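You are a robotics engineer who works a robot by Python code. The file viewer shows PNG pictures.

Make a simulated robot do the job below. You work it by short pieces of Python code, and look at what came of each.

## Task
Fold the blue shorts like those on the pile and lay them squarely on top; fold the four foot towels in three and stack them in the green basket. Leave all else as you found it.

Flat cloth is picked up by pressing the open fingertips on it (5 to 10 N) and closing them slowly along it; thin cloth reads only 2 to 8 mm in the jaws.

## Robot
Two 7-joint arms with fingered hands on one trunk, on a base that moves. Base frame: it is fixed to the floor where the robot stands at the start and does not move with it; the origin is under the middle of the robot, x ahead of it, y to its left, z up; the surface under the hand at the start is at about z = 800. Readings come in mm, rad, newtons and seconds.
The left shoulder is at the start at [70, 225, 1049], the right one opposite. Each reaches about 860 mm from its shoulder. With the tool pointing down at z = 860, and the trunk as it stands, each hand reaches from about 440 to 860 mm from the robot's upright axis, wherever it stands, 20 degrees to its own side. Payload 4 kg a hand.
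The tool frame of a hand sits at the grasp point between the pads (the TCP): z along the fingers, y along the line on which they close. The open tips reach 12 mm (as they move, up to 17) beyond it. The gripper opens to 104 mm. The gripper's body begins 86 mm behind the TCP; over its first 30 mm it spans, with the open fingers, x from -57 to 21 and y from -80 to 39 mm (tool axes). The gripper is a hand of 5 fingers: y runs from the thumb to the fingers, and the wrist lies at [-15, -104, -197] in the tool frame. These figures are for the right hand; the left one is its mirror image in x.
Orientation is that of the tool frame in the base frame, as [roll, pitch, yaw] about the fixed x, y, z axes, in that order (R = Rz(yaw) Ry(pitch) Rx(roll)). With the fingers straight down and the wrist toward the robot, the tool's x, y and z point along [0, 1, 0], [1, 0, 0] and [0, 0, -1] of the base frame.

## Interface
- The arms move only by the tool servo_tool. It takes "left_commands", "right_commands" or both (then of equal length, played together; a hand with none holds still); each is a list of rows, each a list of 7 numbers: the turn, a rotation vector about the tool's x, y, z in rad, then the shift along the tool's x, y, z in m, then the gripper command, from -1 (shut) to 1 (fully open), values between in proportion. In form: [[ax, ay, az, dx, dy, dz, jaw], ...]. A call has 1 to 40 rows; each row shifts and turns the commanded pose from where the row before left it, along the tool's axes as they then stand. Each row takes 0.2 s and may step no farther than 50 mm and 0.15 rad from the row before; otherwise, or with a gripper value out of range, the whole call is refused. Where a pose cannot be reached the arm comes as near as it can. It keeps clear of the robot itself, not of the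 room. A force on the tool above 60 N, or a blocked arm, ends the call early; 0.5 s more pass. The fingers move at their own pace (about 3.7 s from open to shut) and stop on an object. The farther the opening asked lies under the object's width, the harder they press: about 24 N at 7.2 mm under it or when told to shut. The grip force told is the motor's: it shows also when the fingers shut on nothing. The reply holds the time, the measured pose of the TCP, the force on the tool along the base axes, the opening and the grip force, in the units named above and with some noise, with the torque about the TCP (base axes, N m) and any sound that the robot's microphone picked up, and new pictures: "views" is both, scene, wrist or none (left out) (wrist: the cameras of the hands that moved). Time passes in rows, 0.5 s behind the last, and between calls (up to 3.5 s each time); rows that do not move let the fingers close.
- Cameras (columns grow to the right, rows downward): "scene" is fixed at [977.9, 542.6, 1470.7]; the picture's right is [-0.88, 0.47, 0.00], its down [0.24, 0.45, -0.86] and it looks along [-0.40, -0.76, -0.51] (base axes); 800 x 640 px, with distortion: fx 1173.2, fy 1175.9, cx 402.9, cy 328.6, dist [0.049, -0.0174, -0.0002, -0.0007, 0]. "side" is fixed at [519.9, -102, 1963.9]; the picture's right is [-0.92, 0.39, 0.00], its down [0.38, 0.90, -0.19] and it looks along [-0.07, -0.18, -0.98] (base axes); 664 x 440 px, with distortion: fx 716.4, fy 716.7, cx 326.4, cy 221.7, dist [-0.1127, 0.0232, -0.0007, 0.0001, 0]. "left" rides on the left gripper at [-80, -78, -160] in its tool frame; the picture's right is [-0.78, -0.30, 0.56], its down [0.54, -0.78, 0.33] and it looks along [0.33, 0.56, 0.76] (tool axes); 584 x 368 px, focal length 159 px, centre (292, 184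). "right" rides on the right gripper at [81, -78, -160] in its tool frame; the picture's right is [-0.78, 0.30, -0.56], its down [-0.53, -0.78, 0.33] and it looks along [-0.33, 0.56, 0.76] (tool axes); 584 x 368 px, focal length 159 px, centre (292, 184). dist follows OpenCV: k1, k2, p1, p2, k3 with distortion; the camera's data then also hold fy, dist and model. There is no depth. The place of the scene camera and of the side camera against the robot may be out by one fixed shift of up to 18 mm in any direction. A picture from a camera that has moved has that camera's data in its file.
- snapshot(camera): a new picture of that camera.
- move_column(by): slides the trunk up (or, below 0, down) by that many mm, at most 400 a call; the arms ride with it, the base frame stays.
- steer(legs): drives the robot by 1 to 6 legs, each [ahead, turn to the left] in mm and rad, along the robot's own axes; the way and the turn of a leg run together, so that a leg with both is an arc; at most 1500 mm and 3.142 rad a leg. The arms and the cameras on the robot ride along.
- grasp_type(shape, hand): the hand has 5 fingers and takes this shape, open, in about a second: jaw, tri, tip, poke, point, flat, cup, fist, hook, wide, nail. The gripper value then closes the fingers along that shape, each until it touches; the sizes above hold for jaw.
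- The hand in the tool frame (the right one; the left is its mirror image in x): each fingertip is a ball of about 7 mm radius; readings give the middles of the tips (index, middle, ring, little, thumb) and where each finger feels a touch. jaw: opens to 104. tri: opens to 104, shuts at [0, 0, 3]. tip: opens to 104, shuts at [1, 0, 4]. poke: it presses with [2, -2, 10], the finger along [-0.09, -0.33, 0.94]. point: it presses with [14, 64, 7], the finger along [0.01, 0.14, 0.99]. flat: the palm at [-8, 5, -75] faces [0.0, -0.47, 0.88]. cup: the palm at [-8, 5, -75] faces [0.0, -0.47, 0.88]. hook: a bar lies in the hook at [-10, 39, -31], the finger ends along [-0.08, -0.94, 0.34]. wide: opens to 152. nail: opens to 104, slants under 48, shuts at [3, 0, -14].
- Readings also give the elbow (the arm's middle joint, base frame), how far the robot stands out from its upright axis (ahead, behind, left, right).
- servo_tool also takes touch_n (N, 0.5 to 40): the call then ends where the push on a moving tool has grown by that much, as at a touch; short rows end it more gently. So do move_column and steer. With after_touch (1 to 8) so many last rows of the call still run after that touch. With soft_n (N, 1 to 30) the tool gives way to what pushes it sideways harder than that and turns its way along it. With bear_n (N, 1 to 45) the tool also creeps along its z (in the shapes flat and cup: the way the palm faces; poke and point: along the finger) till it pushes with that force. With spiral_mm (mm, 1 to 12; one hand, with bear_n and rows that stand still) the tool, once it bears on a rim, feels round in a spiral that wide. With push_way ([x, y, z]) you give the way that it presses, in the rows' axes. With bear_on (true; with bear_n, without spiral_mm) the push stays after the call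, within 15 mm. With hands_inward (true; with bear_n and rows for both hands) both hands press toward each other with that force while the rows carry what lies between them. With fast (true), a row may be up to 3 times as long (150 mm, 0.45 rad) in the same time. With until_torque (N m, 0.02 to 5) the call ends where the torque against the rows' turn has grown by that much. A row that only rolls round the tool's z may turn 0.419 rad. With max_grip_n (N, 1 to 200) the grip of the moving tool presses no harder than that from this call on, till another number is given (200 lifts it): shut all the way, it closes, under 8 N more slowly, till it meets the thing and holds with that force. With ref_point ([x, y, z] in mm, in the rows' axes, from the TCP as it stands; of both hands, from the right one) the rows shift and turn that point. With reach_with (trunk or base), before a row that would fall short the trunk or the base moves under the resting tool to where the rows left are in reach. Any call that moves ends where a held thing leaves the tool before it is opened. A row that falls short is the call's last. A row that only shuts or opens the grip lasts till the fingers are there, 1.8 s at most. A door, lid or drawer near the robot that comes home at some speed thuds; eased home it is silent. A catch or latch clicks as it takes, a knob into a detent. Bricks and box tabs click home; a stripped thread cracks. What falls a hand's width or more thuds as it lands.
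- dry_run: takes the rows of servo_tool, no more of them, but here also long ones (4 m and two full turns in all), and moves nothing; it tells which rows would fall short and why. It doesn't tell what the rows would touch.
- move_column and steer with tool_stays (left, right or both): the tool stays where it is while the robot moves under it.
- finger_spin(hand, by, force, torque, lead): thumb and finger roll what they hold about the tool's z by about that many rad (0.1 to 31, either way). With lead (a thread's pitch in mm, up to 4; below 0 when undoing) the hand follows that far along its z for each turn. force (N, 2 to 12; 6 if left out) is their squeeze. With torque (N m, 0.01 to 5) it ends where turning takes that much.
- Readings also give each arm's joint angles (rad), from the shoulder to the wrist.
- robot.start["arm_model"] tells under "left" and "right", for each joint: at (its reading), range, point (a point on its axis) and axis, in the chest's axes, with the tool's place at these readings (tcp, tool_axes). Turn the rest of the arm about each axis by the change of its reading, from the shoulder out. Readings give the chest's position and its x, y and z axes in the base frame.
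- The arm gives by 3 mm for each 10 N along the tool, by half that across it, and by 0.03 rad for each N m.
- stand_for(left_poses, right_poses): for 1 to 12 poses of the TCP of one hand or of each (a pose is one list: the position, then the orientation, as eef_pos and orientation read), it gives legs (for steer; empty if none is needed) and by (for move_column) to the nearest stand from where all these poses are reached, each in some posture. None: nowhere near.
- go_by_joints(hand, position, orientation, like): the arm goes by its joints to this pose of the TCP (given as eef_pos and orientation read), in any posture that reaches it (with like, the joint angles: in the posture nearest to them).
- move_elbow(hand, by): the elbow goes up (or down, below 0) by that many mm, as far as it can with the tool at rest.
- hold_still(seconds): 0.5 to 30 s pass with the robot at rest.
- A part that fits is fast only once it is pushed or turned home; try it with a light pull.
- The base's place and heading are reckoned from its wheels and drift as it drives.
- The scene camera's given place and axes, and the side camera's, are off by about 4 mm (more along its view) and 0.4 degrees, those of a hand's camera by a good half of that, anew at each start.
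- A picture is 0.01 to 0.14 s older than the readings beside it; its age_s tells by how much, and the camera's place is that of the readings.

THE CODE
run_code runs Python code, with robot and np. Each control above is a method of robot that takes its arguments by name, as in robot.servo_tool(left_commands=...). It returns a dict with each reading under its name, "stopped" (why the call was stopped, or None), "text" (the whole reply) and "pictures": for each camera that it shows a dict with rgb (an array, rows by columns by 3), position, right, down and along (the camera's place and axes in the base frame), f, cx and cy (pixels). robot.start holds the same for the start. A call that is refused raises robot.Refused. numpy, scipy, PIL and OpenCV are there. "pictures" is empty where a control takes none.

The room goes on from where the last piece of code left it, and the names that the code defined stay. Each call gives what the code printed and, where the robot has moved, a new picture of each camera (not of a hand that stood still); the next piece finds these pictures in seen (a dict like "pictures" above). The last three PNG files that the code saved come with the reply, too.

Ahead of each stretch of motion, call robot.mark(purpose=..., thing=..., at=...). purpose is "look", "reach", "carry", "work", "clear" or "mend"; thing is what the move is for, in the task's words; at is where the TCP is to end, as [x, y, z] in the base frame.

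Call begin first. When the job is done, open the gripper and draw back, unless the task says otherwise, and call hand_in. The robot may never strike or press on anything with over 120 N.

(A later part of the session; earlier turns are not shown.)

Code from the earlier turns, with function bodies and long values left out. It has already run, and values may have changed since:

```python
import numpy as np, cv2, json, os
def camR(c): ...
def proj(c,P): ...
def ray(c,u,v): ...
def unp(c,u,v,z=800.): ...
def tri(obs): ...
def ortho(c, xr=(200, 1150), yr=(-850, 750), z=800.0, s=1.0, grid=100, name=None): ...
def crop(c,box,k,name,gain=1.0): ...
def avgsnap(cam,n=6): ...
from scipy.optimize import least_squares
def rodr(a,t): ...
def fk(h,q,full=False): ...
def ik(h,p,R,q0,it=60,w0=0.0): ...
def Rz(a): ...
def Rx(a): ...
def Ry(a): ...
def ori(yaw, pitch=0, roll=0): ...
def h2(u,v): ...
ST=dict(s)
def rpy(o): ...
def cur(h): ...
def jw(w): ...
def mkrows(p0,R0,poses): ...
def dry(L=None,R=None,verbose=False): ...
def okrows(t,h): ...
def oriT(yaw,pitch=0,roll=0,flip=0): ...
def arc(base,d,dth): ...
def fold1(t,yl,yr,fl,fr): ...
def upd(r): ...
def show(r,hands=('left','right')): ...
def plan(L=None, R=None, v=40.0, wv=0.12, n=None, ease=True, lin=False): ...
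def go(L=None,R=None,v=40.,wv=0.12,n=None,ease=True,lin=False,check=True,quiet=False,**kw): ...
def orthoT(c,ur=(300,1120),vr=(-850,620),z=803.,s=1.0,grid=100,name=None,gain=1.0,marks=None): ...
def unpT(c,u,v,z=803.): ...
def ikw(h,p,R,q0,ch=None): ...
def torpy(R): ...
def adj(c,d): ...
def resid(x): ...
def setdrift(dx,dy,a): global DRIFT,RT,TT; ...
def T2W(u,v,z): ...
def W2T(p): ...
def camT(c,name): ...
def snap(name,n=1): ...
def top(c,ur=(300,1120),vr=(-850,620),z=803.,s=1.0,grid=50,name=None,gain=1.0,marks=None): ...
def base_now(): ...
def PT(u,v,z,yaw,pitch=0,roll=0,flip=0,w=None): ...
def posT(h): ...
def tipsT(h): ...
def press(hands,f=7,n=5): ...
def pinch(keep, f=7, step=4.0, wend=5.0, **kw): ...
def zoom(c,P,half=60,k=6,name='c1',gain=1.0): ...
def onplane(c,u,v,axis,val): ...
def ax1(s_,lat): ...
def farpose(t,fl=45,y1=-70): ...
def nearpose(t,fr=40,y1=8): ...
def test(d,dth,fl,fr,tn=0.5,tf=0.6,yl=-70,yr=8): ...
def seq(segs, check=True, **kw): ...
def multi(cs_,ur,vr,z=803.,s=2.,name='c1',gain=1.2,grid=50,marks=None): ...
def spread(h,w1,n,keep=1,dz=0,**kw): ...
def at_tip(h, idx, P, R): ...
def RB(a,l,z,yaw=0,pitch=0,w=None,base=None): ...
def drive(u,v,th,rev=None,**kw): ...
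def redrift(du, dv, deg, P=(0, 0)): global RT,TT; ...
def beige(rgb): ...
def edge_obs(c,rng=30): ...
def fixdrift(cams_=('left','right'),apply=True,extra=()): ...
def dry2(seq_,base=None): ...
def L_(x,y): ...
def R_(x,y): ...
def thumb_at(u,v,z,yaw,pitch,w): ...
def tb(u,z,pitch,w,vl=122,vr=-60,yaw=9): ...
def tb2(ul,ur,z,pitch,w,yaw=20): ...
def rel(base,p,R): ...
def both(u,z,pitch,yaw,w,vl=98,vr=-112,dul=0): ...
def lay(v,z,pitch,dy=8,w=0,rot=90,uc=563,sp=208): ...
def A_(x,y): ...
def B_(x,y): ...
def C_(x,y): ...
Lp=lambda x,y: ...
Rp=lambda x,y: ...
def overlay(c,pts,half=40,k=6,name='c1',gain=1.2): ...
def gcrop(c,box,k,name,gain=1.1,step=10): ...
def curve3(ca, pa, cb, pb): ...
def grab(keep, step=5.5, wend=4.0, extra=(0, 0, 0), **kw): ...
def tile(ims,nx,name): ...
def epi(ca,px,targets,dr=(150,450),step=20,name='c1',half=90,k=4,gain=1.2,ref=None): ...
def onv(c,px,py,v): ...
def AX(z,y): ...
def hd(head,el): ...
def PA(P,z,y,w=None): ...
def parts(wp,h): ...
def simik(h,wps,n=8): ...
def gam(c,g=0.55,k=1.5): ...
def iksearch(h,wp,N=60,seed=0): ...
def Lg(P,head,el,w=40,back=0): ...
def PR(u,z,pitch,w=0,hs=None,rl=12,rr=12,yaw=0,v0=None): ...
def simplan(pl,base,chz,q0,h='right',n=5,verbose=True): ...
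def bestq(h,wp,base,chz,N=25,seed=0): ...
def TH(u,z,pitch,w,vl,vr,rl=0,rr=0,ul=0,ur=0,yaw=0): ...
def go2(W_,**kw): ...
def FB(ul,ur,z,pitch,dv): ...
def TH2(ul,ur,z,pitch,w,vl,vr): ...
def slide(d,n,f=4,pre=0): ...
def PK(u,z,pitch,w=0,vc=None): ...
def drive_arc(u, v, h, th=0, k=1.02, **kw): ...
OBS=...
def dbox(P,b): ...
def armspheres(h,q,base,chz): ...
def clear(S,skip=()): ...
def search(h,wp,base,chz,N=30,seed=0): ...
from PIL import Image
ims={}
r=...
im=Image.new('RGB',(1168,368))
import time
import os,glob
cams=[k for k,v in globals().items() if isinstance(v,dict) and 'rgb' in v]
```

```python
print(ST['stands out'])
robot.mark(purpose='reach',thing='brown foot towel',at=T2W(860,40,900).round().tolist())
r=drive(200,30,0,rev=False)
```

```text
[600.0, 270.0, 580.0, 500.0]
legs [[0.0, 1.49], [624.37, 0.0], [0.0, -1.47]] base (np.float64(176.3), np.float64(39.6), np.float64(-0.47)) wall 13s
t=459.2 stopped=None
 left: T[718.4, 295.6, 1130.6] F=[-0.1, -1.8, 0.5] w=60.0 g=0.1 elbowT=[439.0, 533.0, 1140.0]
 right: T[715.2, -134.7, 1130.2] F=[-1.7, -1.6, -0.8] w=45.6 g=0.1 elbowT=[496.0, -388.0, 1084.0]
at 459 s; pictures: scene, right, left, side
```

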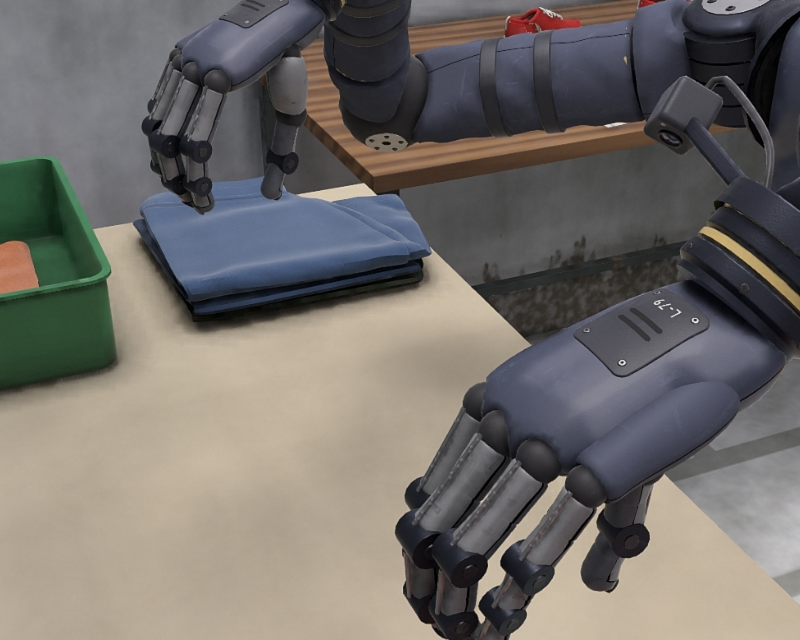

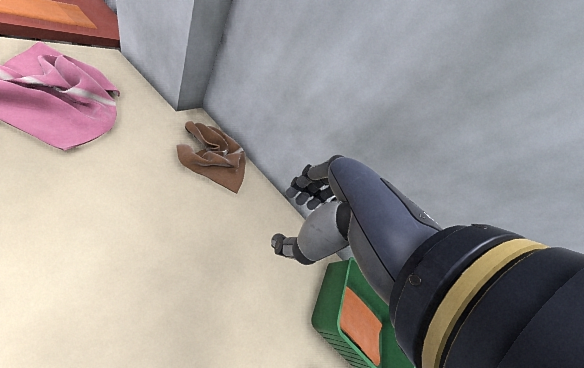

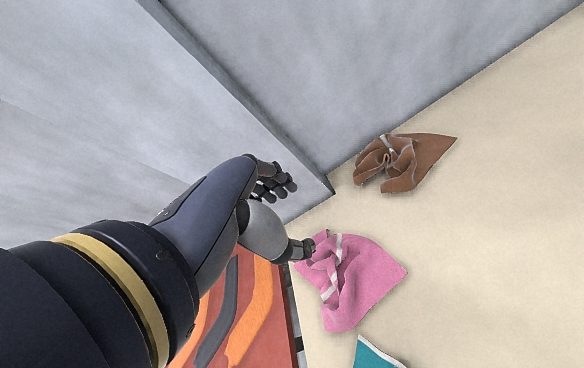

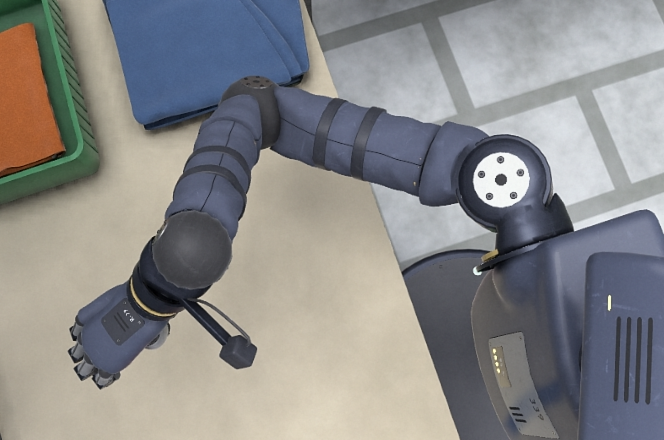

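```python
cs=snap('scene',3); cd=snap('side',3); cl=snap('left',4); cr=snap('right',4)
print(tipsT('left'),tipsT('right'))
overlay(cs,[tipsT('right')[4],tipsT('right')[0],tipsT('left')[4]],half=45,k=5,name='c1')
fixdrift(apply=False)
multi([cl,cr],(560,1100),(-120,560),z=803,s=1.2,name='c2')
overlay(cd,[tipsT('right')[4],tipsT('right')[0]],half=35,k=7,name='c3')
```

```text
[[ 755.2  289.8 1133.1]
 [ 755.8  306.6 1132.3]
 [ 756.   321.5 1138.3]
 [ 755.9  338.2 1149.4]
 [ 682.1  295.6 1120.8]] [[ 741.9 -118.5 1131.3]
 [ 746.5 -135.4 1130.5]
 [ 752.5 -151.6 1135.6]
 [ 756.8 -166.2 1147.5]
 [ 687.5 -144.9 1122. ]]
drift [-17.97  -3.95   0.69] {2: (28, -0.1), 3: (14, 0.5)}
at 459 s; pictures: c1.png, c2.png, c3.png
```

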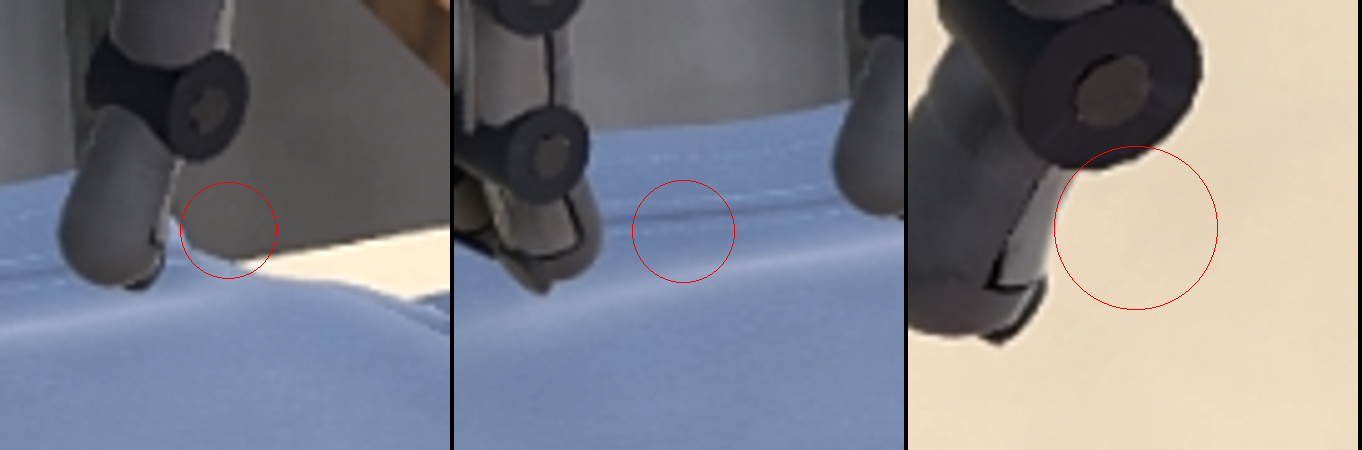

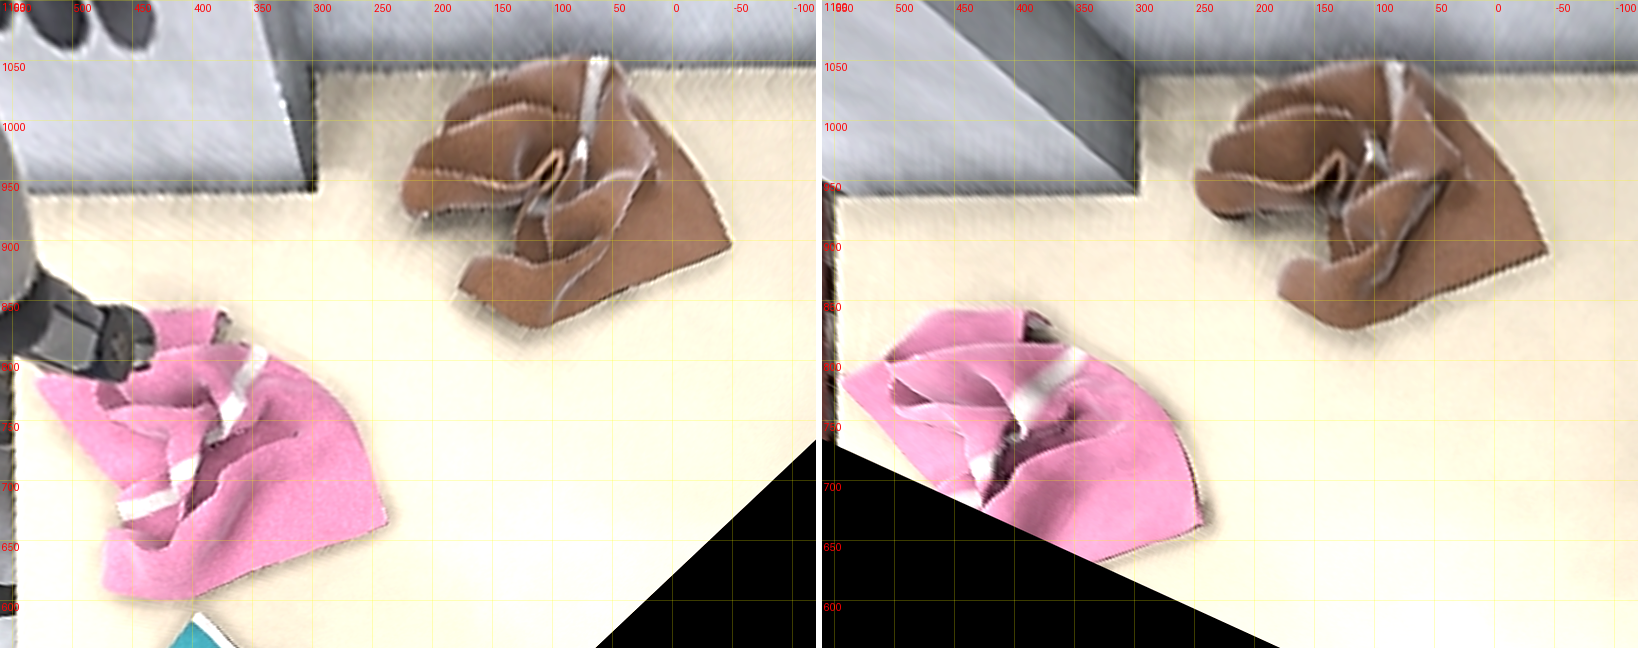

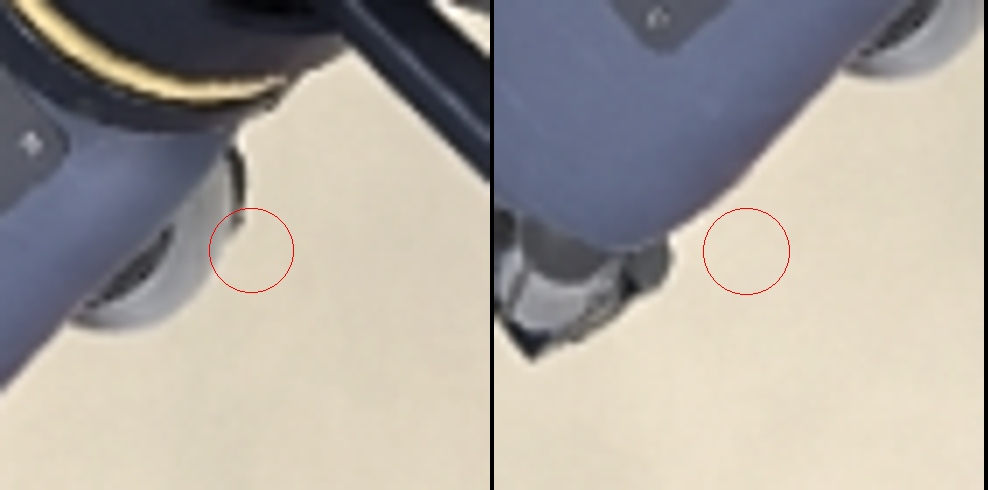

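```python
def tipdrift(obs,apply=False,deg=None):
    # obs: (cam, predicted point, dpx, dpy)
    P=np.array([600,base_now()[1]])
    def res(x):
        out=[]
        for c,p,a,b in obs:
            p=np.array(p,float); Q=Rz(np.radians(x[2])); t=Q.T@(p-np.r_[P,0]-[x[0],x[1],0])+np.r_[P,0]
            out+=list(proj(c,t)-proj(c,p)-[a,b])
        return np.r_[out,(x[2]-(deg or 0))/(0.5 if deg is None else 0.05)]
    s=least_squares(res,np.zeros(3)); print('tip drift',s.x.round(2),s.fun.round(1))
    if apply: redrift(*s.x,P)
    return s.x
tipdrift([(cs,tipsT('right')[4],-23.6,1.6),(cs,tipsT('left')[4],-34,5.4),(cs,tipsT('right')[0],-27,0.5),(cd,tipsT('right')[0],-16.5,1.5)])
fixdrift(apply=True)
cs=snap('scene',3); cd=snap('side',3); cl=snap('left',6); cr=snap('right',6)
overlay(cs,[tipsT('right')[4],tipsT('right')[0],tipsT('left')[4]],half=45,k=5,name='c1')
crop(cl,(335,115,475,215),10,'c2',1.3); crop(cr,(160,105,270,205),10,'c3',1.3)
print(base_now())
```

```text
tip drift [-16.49   3.91  -0.32] [-1.   0.5 -0.6 -0.9  1.   1.9  1.6  0.6 -0.6]
drift [-18.06  -3.8    0.64] {2: (28, -0.1), 3: (13, 0.4)}
(np.float64(194.5), np.float64(47.9), np.float64(-1.11))
at 459 s; pictures: c1.png, c2.png, c3.png
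```

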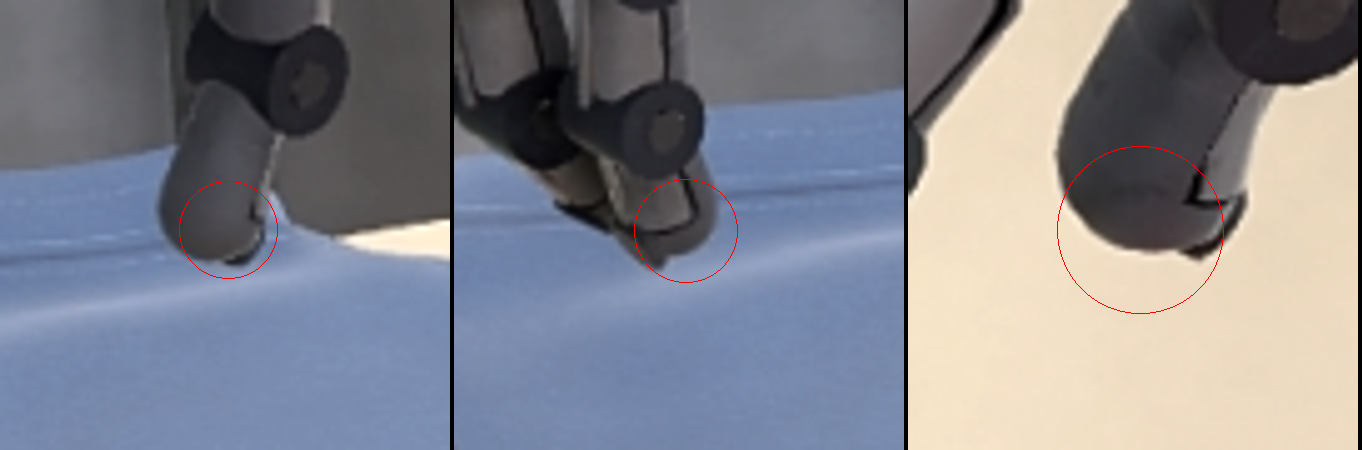

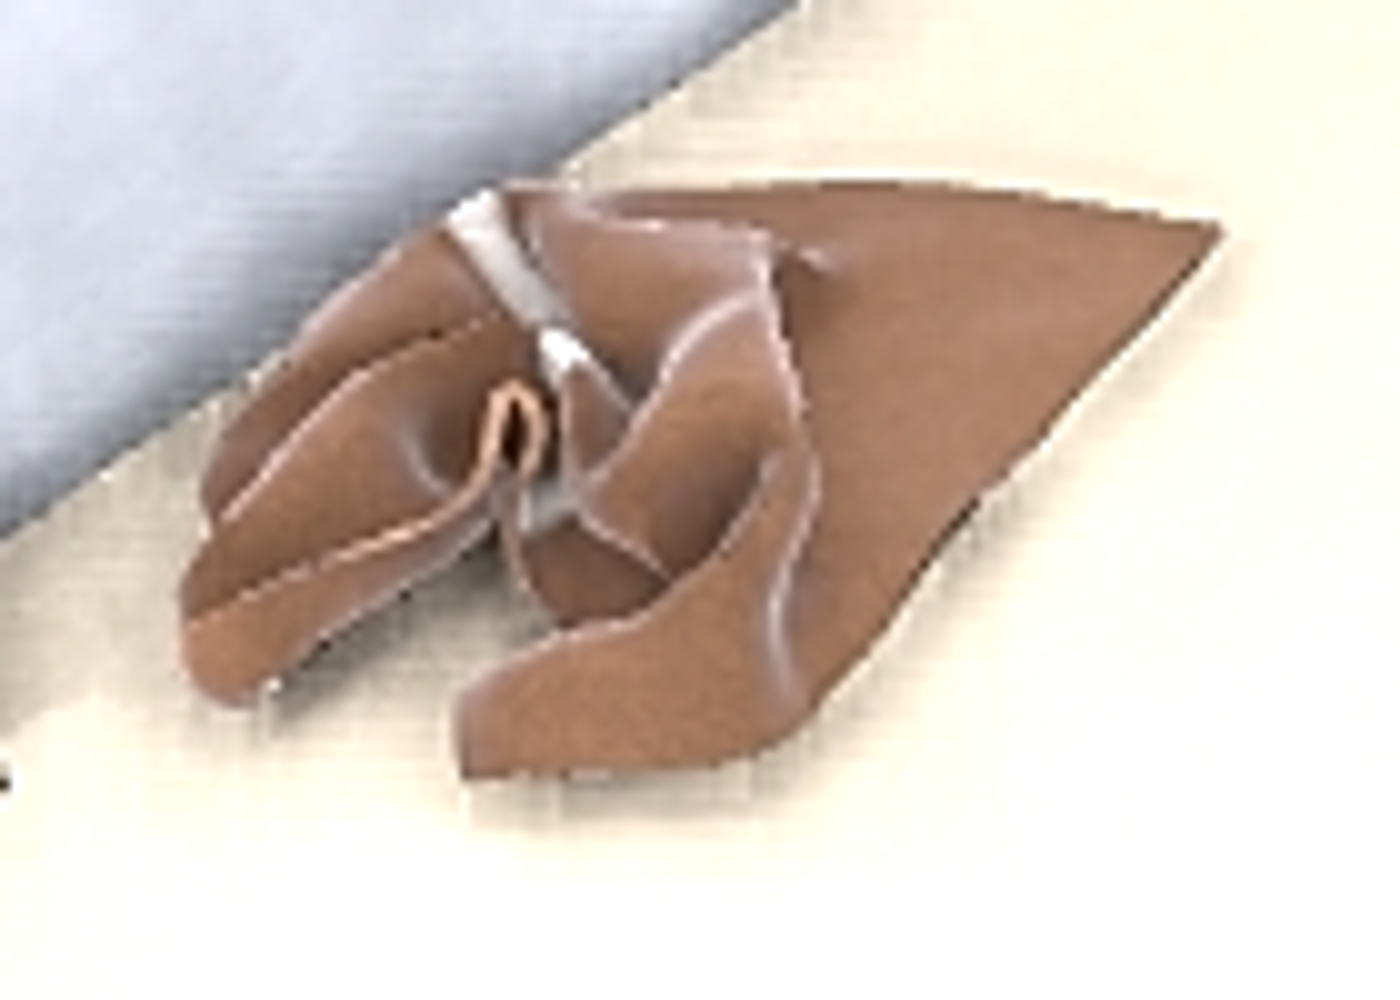

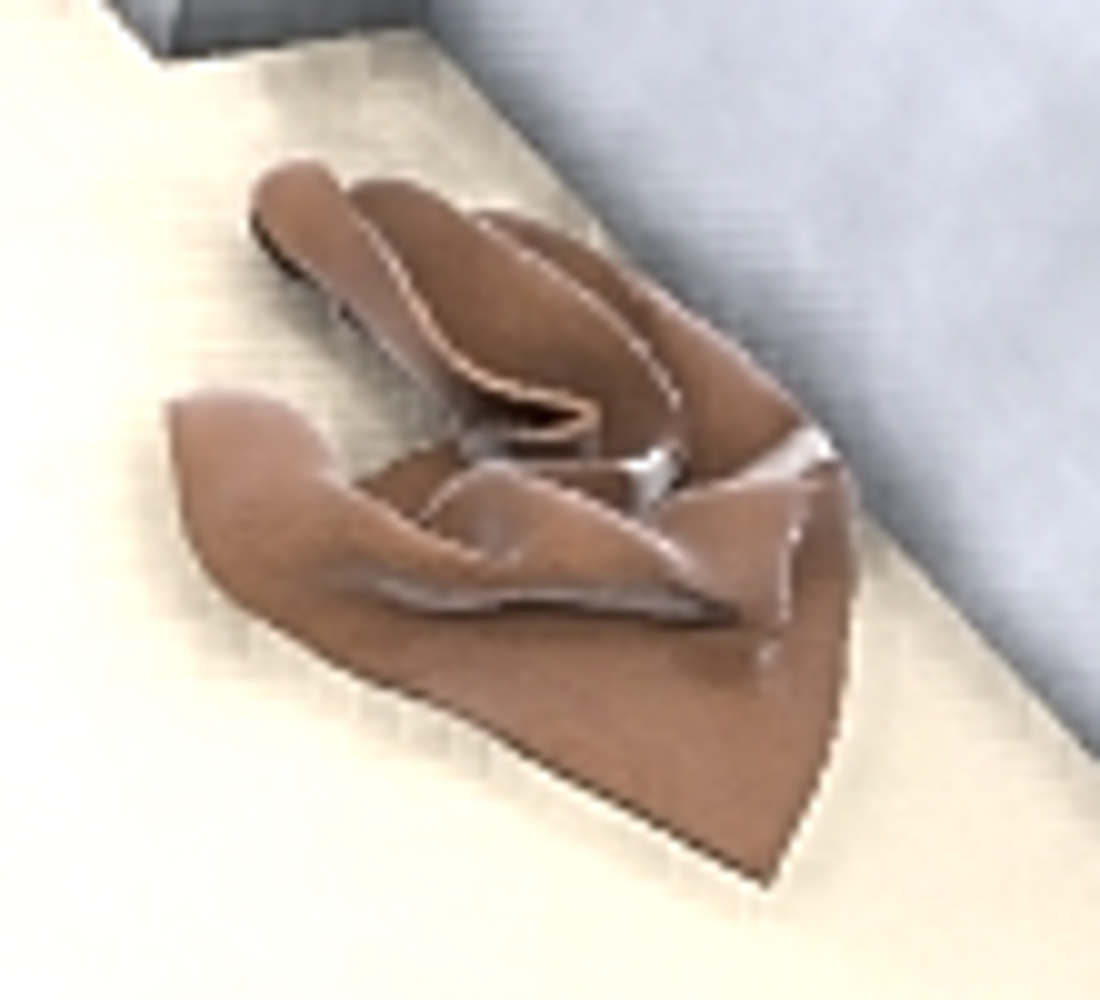

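```python
Pa,e=tri([(cl,335+46.5-.5,115+77.8-.5),(cr,160+16.8-.5,105+40.5-.5)]); print('A',Pa.round(1),e)
Pb,e=tri([(cl,335+122.2-.5,115+23.2-.5),(cr,160+76.8-.5,105+88.5-.5)]); print('B',Pb.round(1),e)
robot.mark(purpose='reach',thing='brown foot towel, near corners',at=T2W(825,185,872).round().tolist())
r=go(L=[PT(825,185,872,-18,38,w=50)],R=[PT(845,-5,880,18,40,w=50)])
cl=snap('left',6); cr=snap('right',6)
zoom(cl,Pa,60,8,'c1',1.25); zoom(cr,Pa,60,8,'c2',1.25)
multi([cl,cr],(780,1080),(-100,280),z=803,s=2,name='c3')
print(proj(cl,Pa).astype(int)-60,proj(cr,Pa).astype(int)-60)
```

```text
A [875.3 179.  806.6] [array([0.6, 0.9]), array([ 1. , -0.5])]
B [906.1 -44.4 808.4] [array([0.5, 0.5]), array([ 0.4, -0.3])]
rows 10, wall 4s; err {'left': [36.5, 21.4, 0.5], 'right': [37.1, 20.2, 0.7]}
t=462.3 stopped=None
 left: T[825.0, 184.9, 872.5] F=[-1.5, 0.3, 2.5] w=50.0 g=0.0 elbowT=[428.0, 493.0, 970.0]
 right: T[845.6, -6.2, 880.7] F=[-1.8, -1.2, -0.2] w=48.8 g=0.0 elbowT=[435.0, -295.0, 902.0]
  left joints allow a turn about the tool's z of: [5.411, -2.618]
  right joints allow a turn about the tool's z of: [0.873, -5.585]
[257 166] [ 98 100]
at 462 s; pictures: scene, right, left, side, c1.png, c2.png, c3.png
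```

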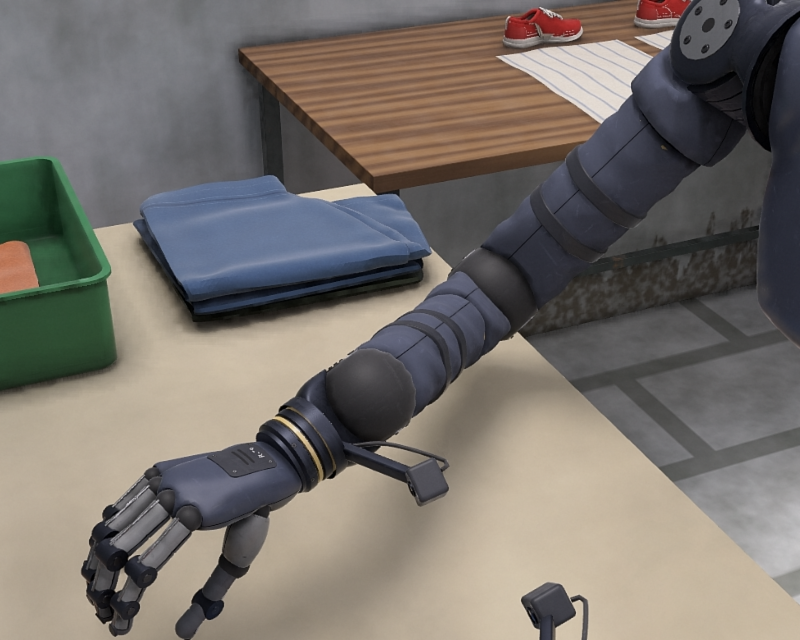

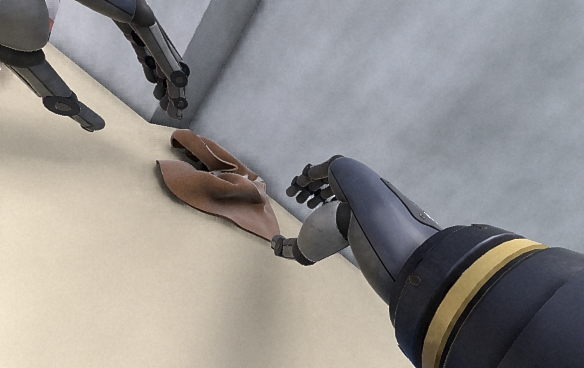

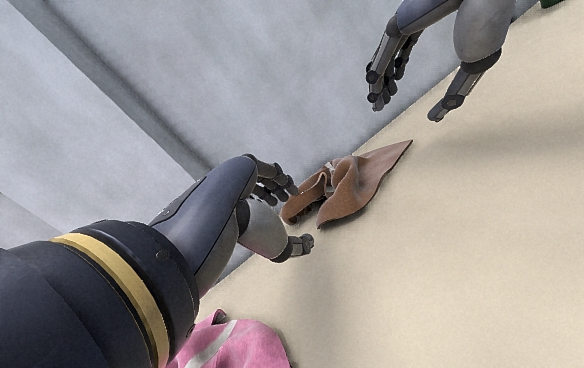

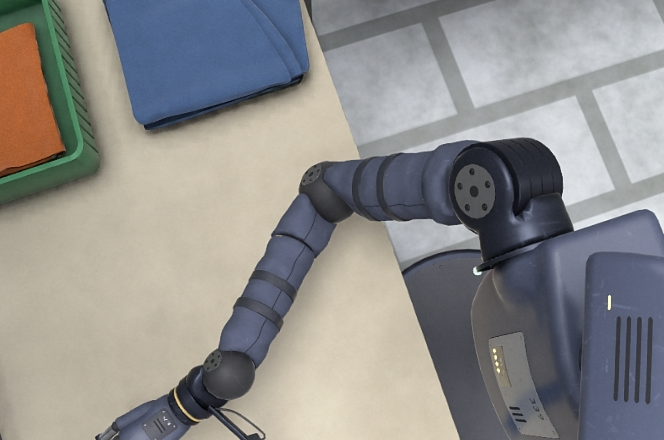

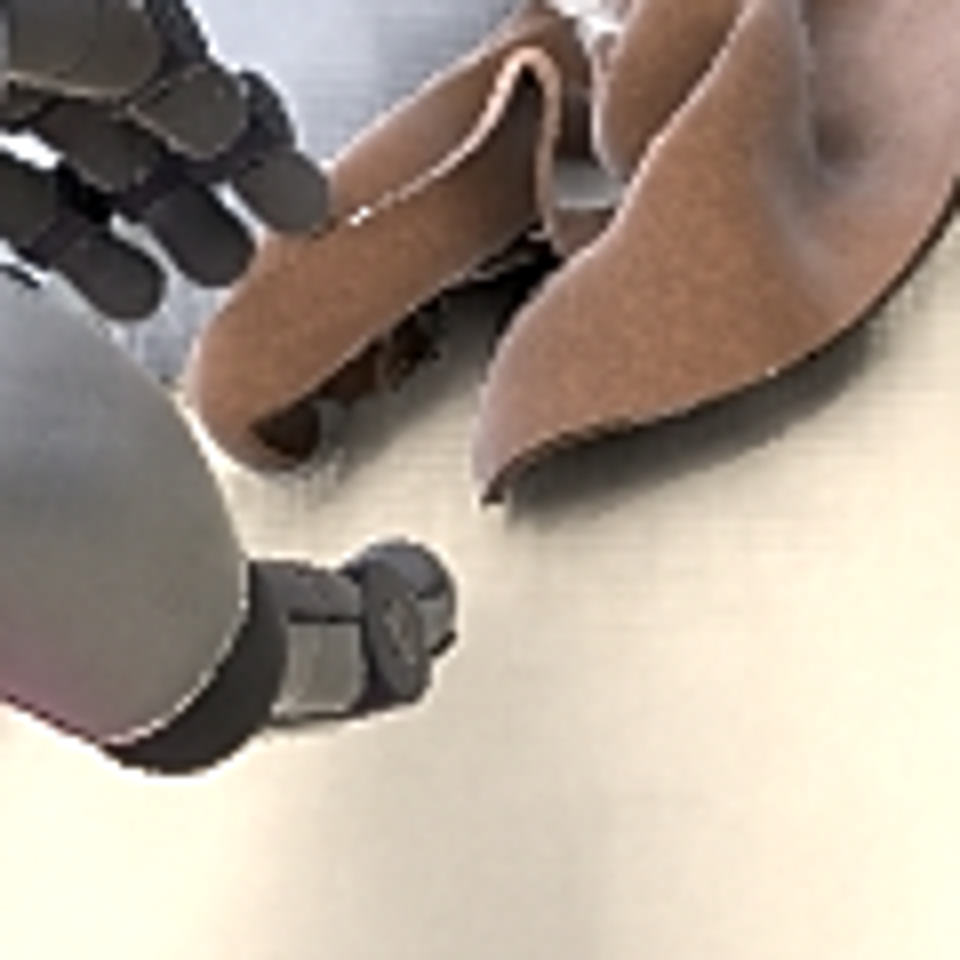

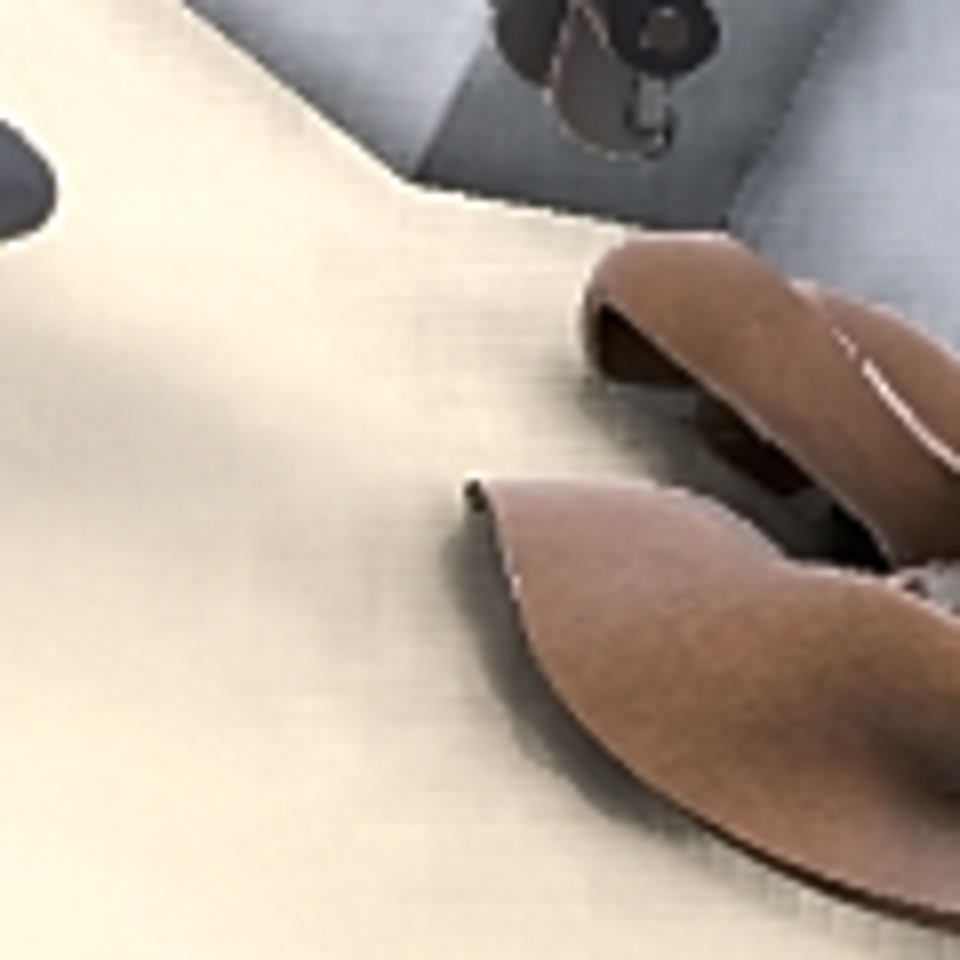

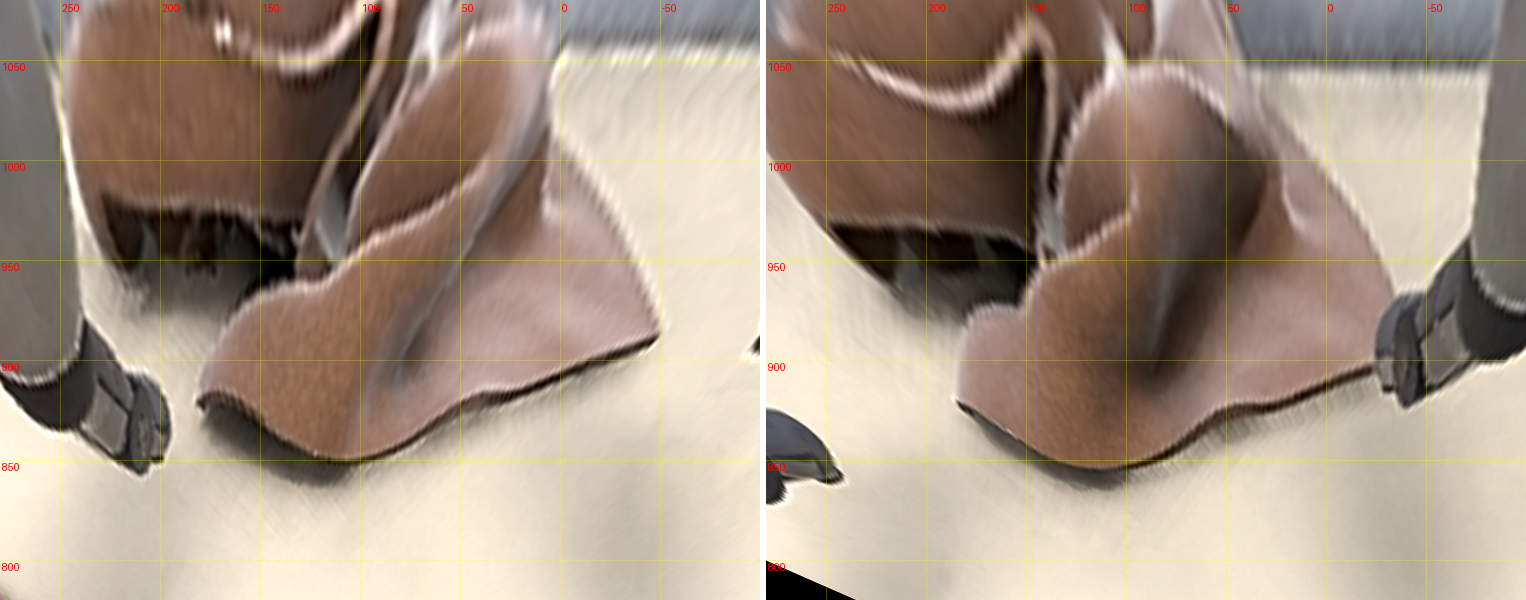

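```python
def C(o,k,pts): return [(o[0]+x/k-.5,o[1]+y/k-.5) for x,y in pts]
pl=C((257,166),8,[(486,497),(505,470),(540,447),(600,430),(680,410),(760,378),(830,338),(890,280),(950,195)])
pr=C((98,100),8,[(470,492),(490,500),(503,545),(515,600),(540,670),(580,730),(640,785),(720,840),(820,885),(950,918)])
print(curve3(cl,pl,cr,pr))
print(tri([(cl,*pl[0]),(cr,*pr[0])]))
# long edge leaving the corner
print(curve3(cl,C((257,166),8,[(478,440),(492,370),(520,315),(560,272),(605,230)]),cr,C((98,100),8,[(480,480),(560,478),(650,485),(720,510),(790,560),(880,580),(950,610)])))
```

```text
[[879.1 180.4 802.7   1.2   6. ]
 [868.3 173.  810.9   2.6   4. ]
 [858.6 164.5 817.1   1.    6. ]
 [850.9 154.  817.6   0.   18. ]
 [843.4 141.  815.6   0.   38. ]
 [834.3 128.  817.3   0.   55. ]
 [826.7 116.4 820.5   0.   70. ]
 [812.6 107.5 832.1   0.   70. ]
 [794.  100.5 849.7   0.   56. ]]
(array([873.7875251 , 179.88542593, 805.70956508]), [array([0.4, 0.5]), array([ 0.5, -0.5])])
[[884.5 174.5 811.7   0.   34. ]
 [893.7 163.2 817.2   0.   75. ]
 [933.  150.3 803.    0.  145. ]
 [911.8 137.6 816.    0.  149. ]
 [889.6 126.5 828.3   0.  149. ]]
at 462 s; pictures: none, as the robot has not moved
```

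```python
robot.mark(purpose='reach',thing='brown foot towel, left near corner',at=T2W(890,150,832).round().tolist())
r=go(L=[thumb_at(832,171,818,-20,50,50),thumb_at(845,166,808.3,-20,53,50)],v=18)
r=go(L=[thumb_at(868,157.5,808.3,-20,53,50)],n=5)
print(tipsT('left'))
cl=snap('left',4); cr=snap('right',4)
zoom(cl,tipsT('left')[4],45,10,'c1',1.25); zoom(cr,tipsT('left')[4],45,10,'c2',1.25)
```

```text
rows 6, wall 4s; err {'left': [36.7, 21.6, 0.5]}
t=464.0 stopped=None
 left: T[861.4, 160.3, 835.9] F=[-5.9, 0.9, 4.6] w=49.2 g=0.0 elbowT=[392.0, 407.0, 881.0]
  left_touch: [None, None, None, None, [-4.3, -35.0, 11.8]]
  left joints allow a turn about the tool's z of: [5.061, -1.222]
rows 5, wall 7s; err {'left': [35.8, 21.1, 1.5]}
t=465.5 stopped=None
 left: T[883.6, 151.3, 836.9] F=[-4.6, 1.6, 6.4] w=50.0 g=0.1 elbowT=[408.0, 387.0, 881.0]
  left_touch: [None, None, None, None, [-3.4, -36.0, 12.7]]
  left joints allow a turn about the tool's z of: [5.061, -1.222]
[[902.9 137.5 860.2]
 [908.  153.9 859.3]
 [912.2 169.7 863.5]
 [909.5 187.6 872.1]
 [867.  158.3 808.7]]
at 465 s; pictures: scene, left, side, c1.png, c2.png
```

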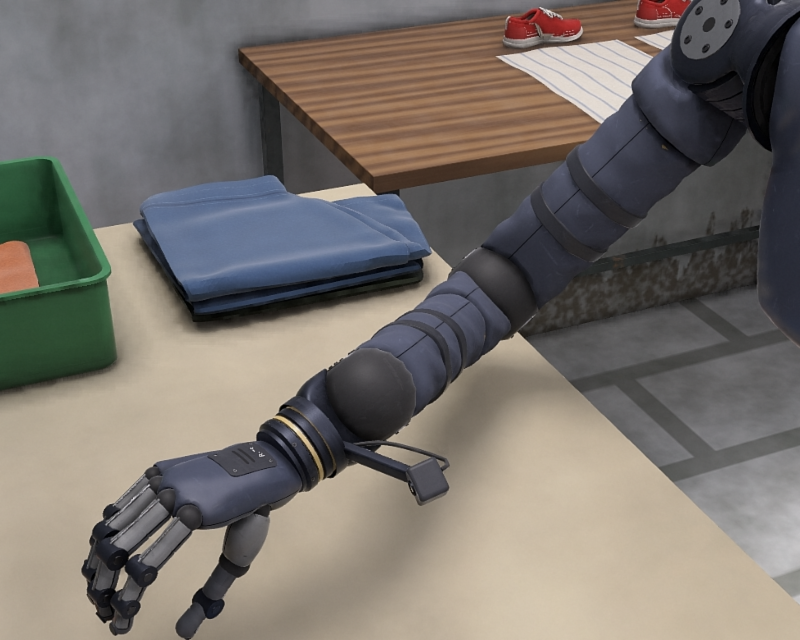

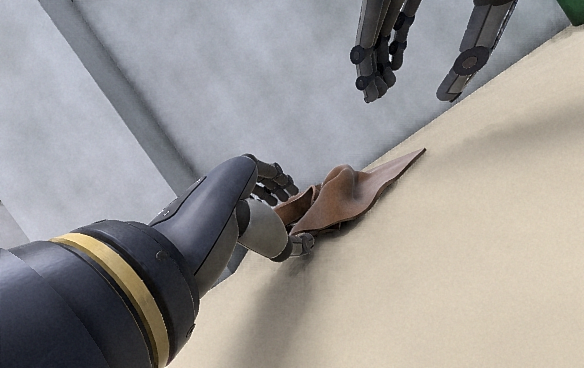

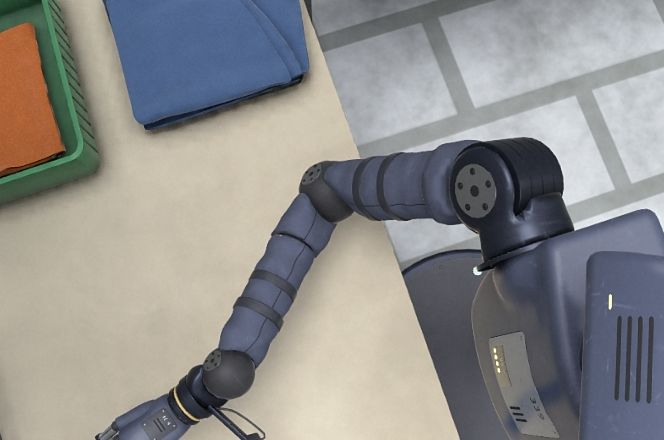

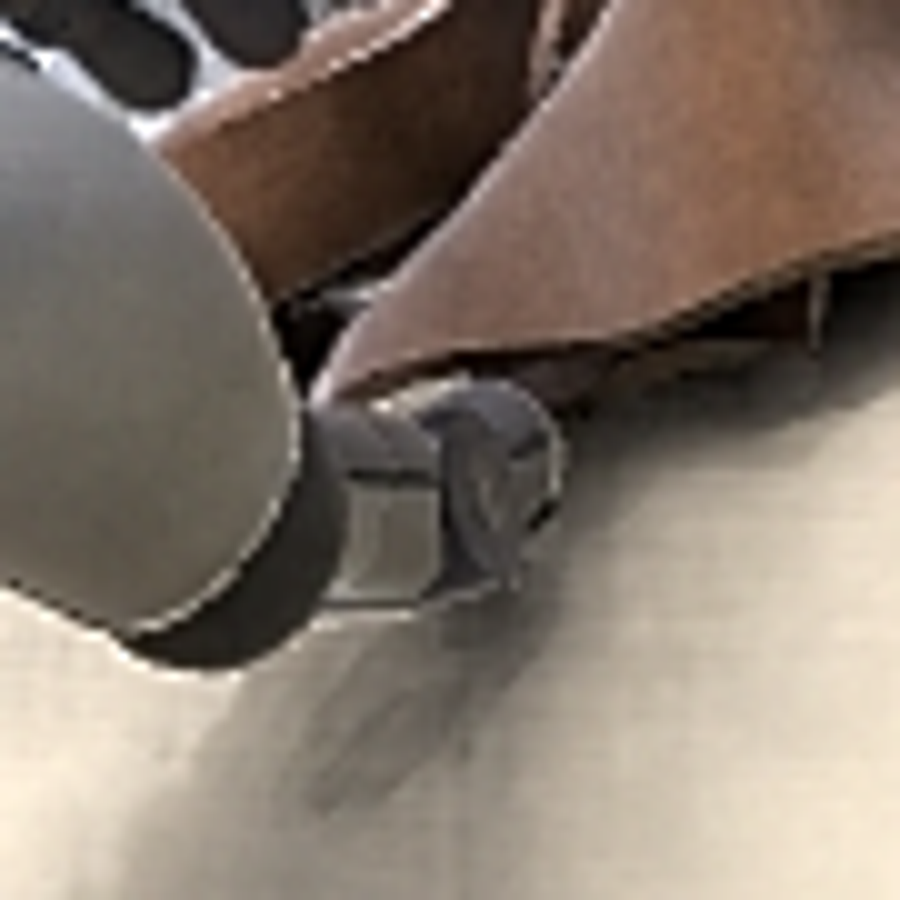

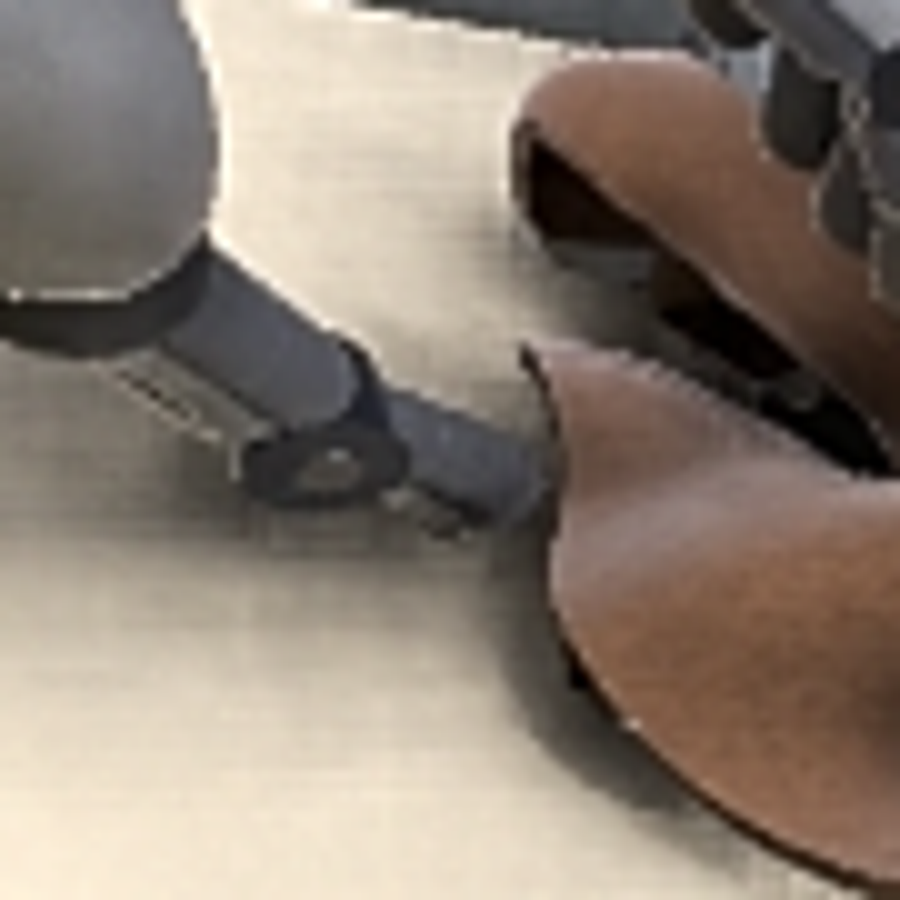

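```python
r=go(L=[thumb_at(887,150.5,809.6,-20,53,50)],n=5)
print(tipsT('left'))
cl=snap('left',4); cr=snap('right',4)
zoom(cl,tipsT('left')[4],45,10,'c1',1.25); zoom(cr,tipsT('left')[4],45,10,'c2',1.25)
```

```text
rows 5, wall 6s; err {'left': [36.4, 21.6, 0.2]}
t=466.7 stopped=None
 left: T[903.1, 144.8, 836.9] F=[-5.2, -0.6, 7.2] w=50.8 g=0.0 elbowT=[423.0, 371.0, 882.0]
  left_touch: [None, None, None, None, [-3.3, -37.6, 12.0]]
  left joints allow a turn about the tool's z of: [5.236, -1.047]
[[922.5 131.  860.2]
 [927.5 147.3 859.3]
 [931.7 163.2 863.5]
 [929.1 181.1 872.1]
 [886.6 151.8 808.7]]
at 467 s; pictures: scene, left, side, c1.png, c2.png
```

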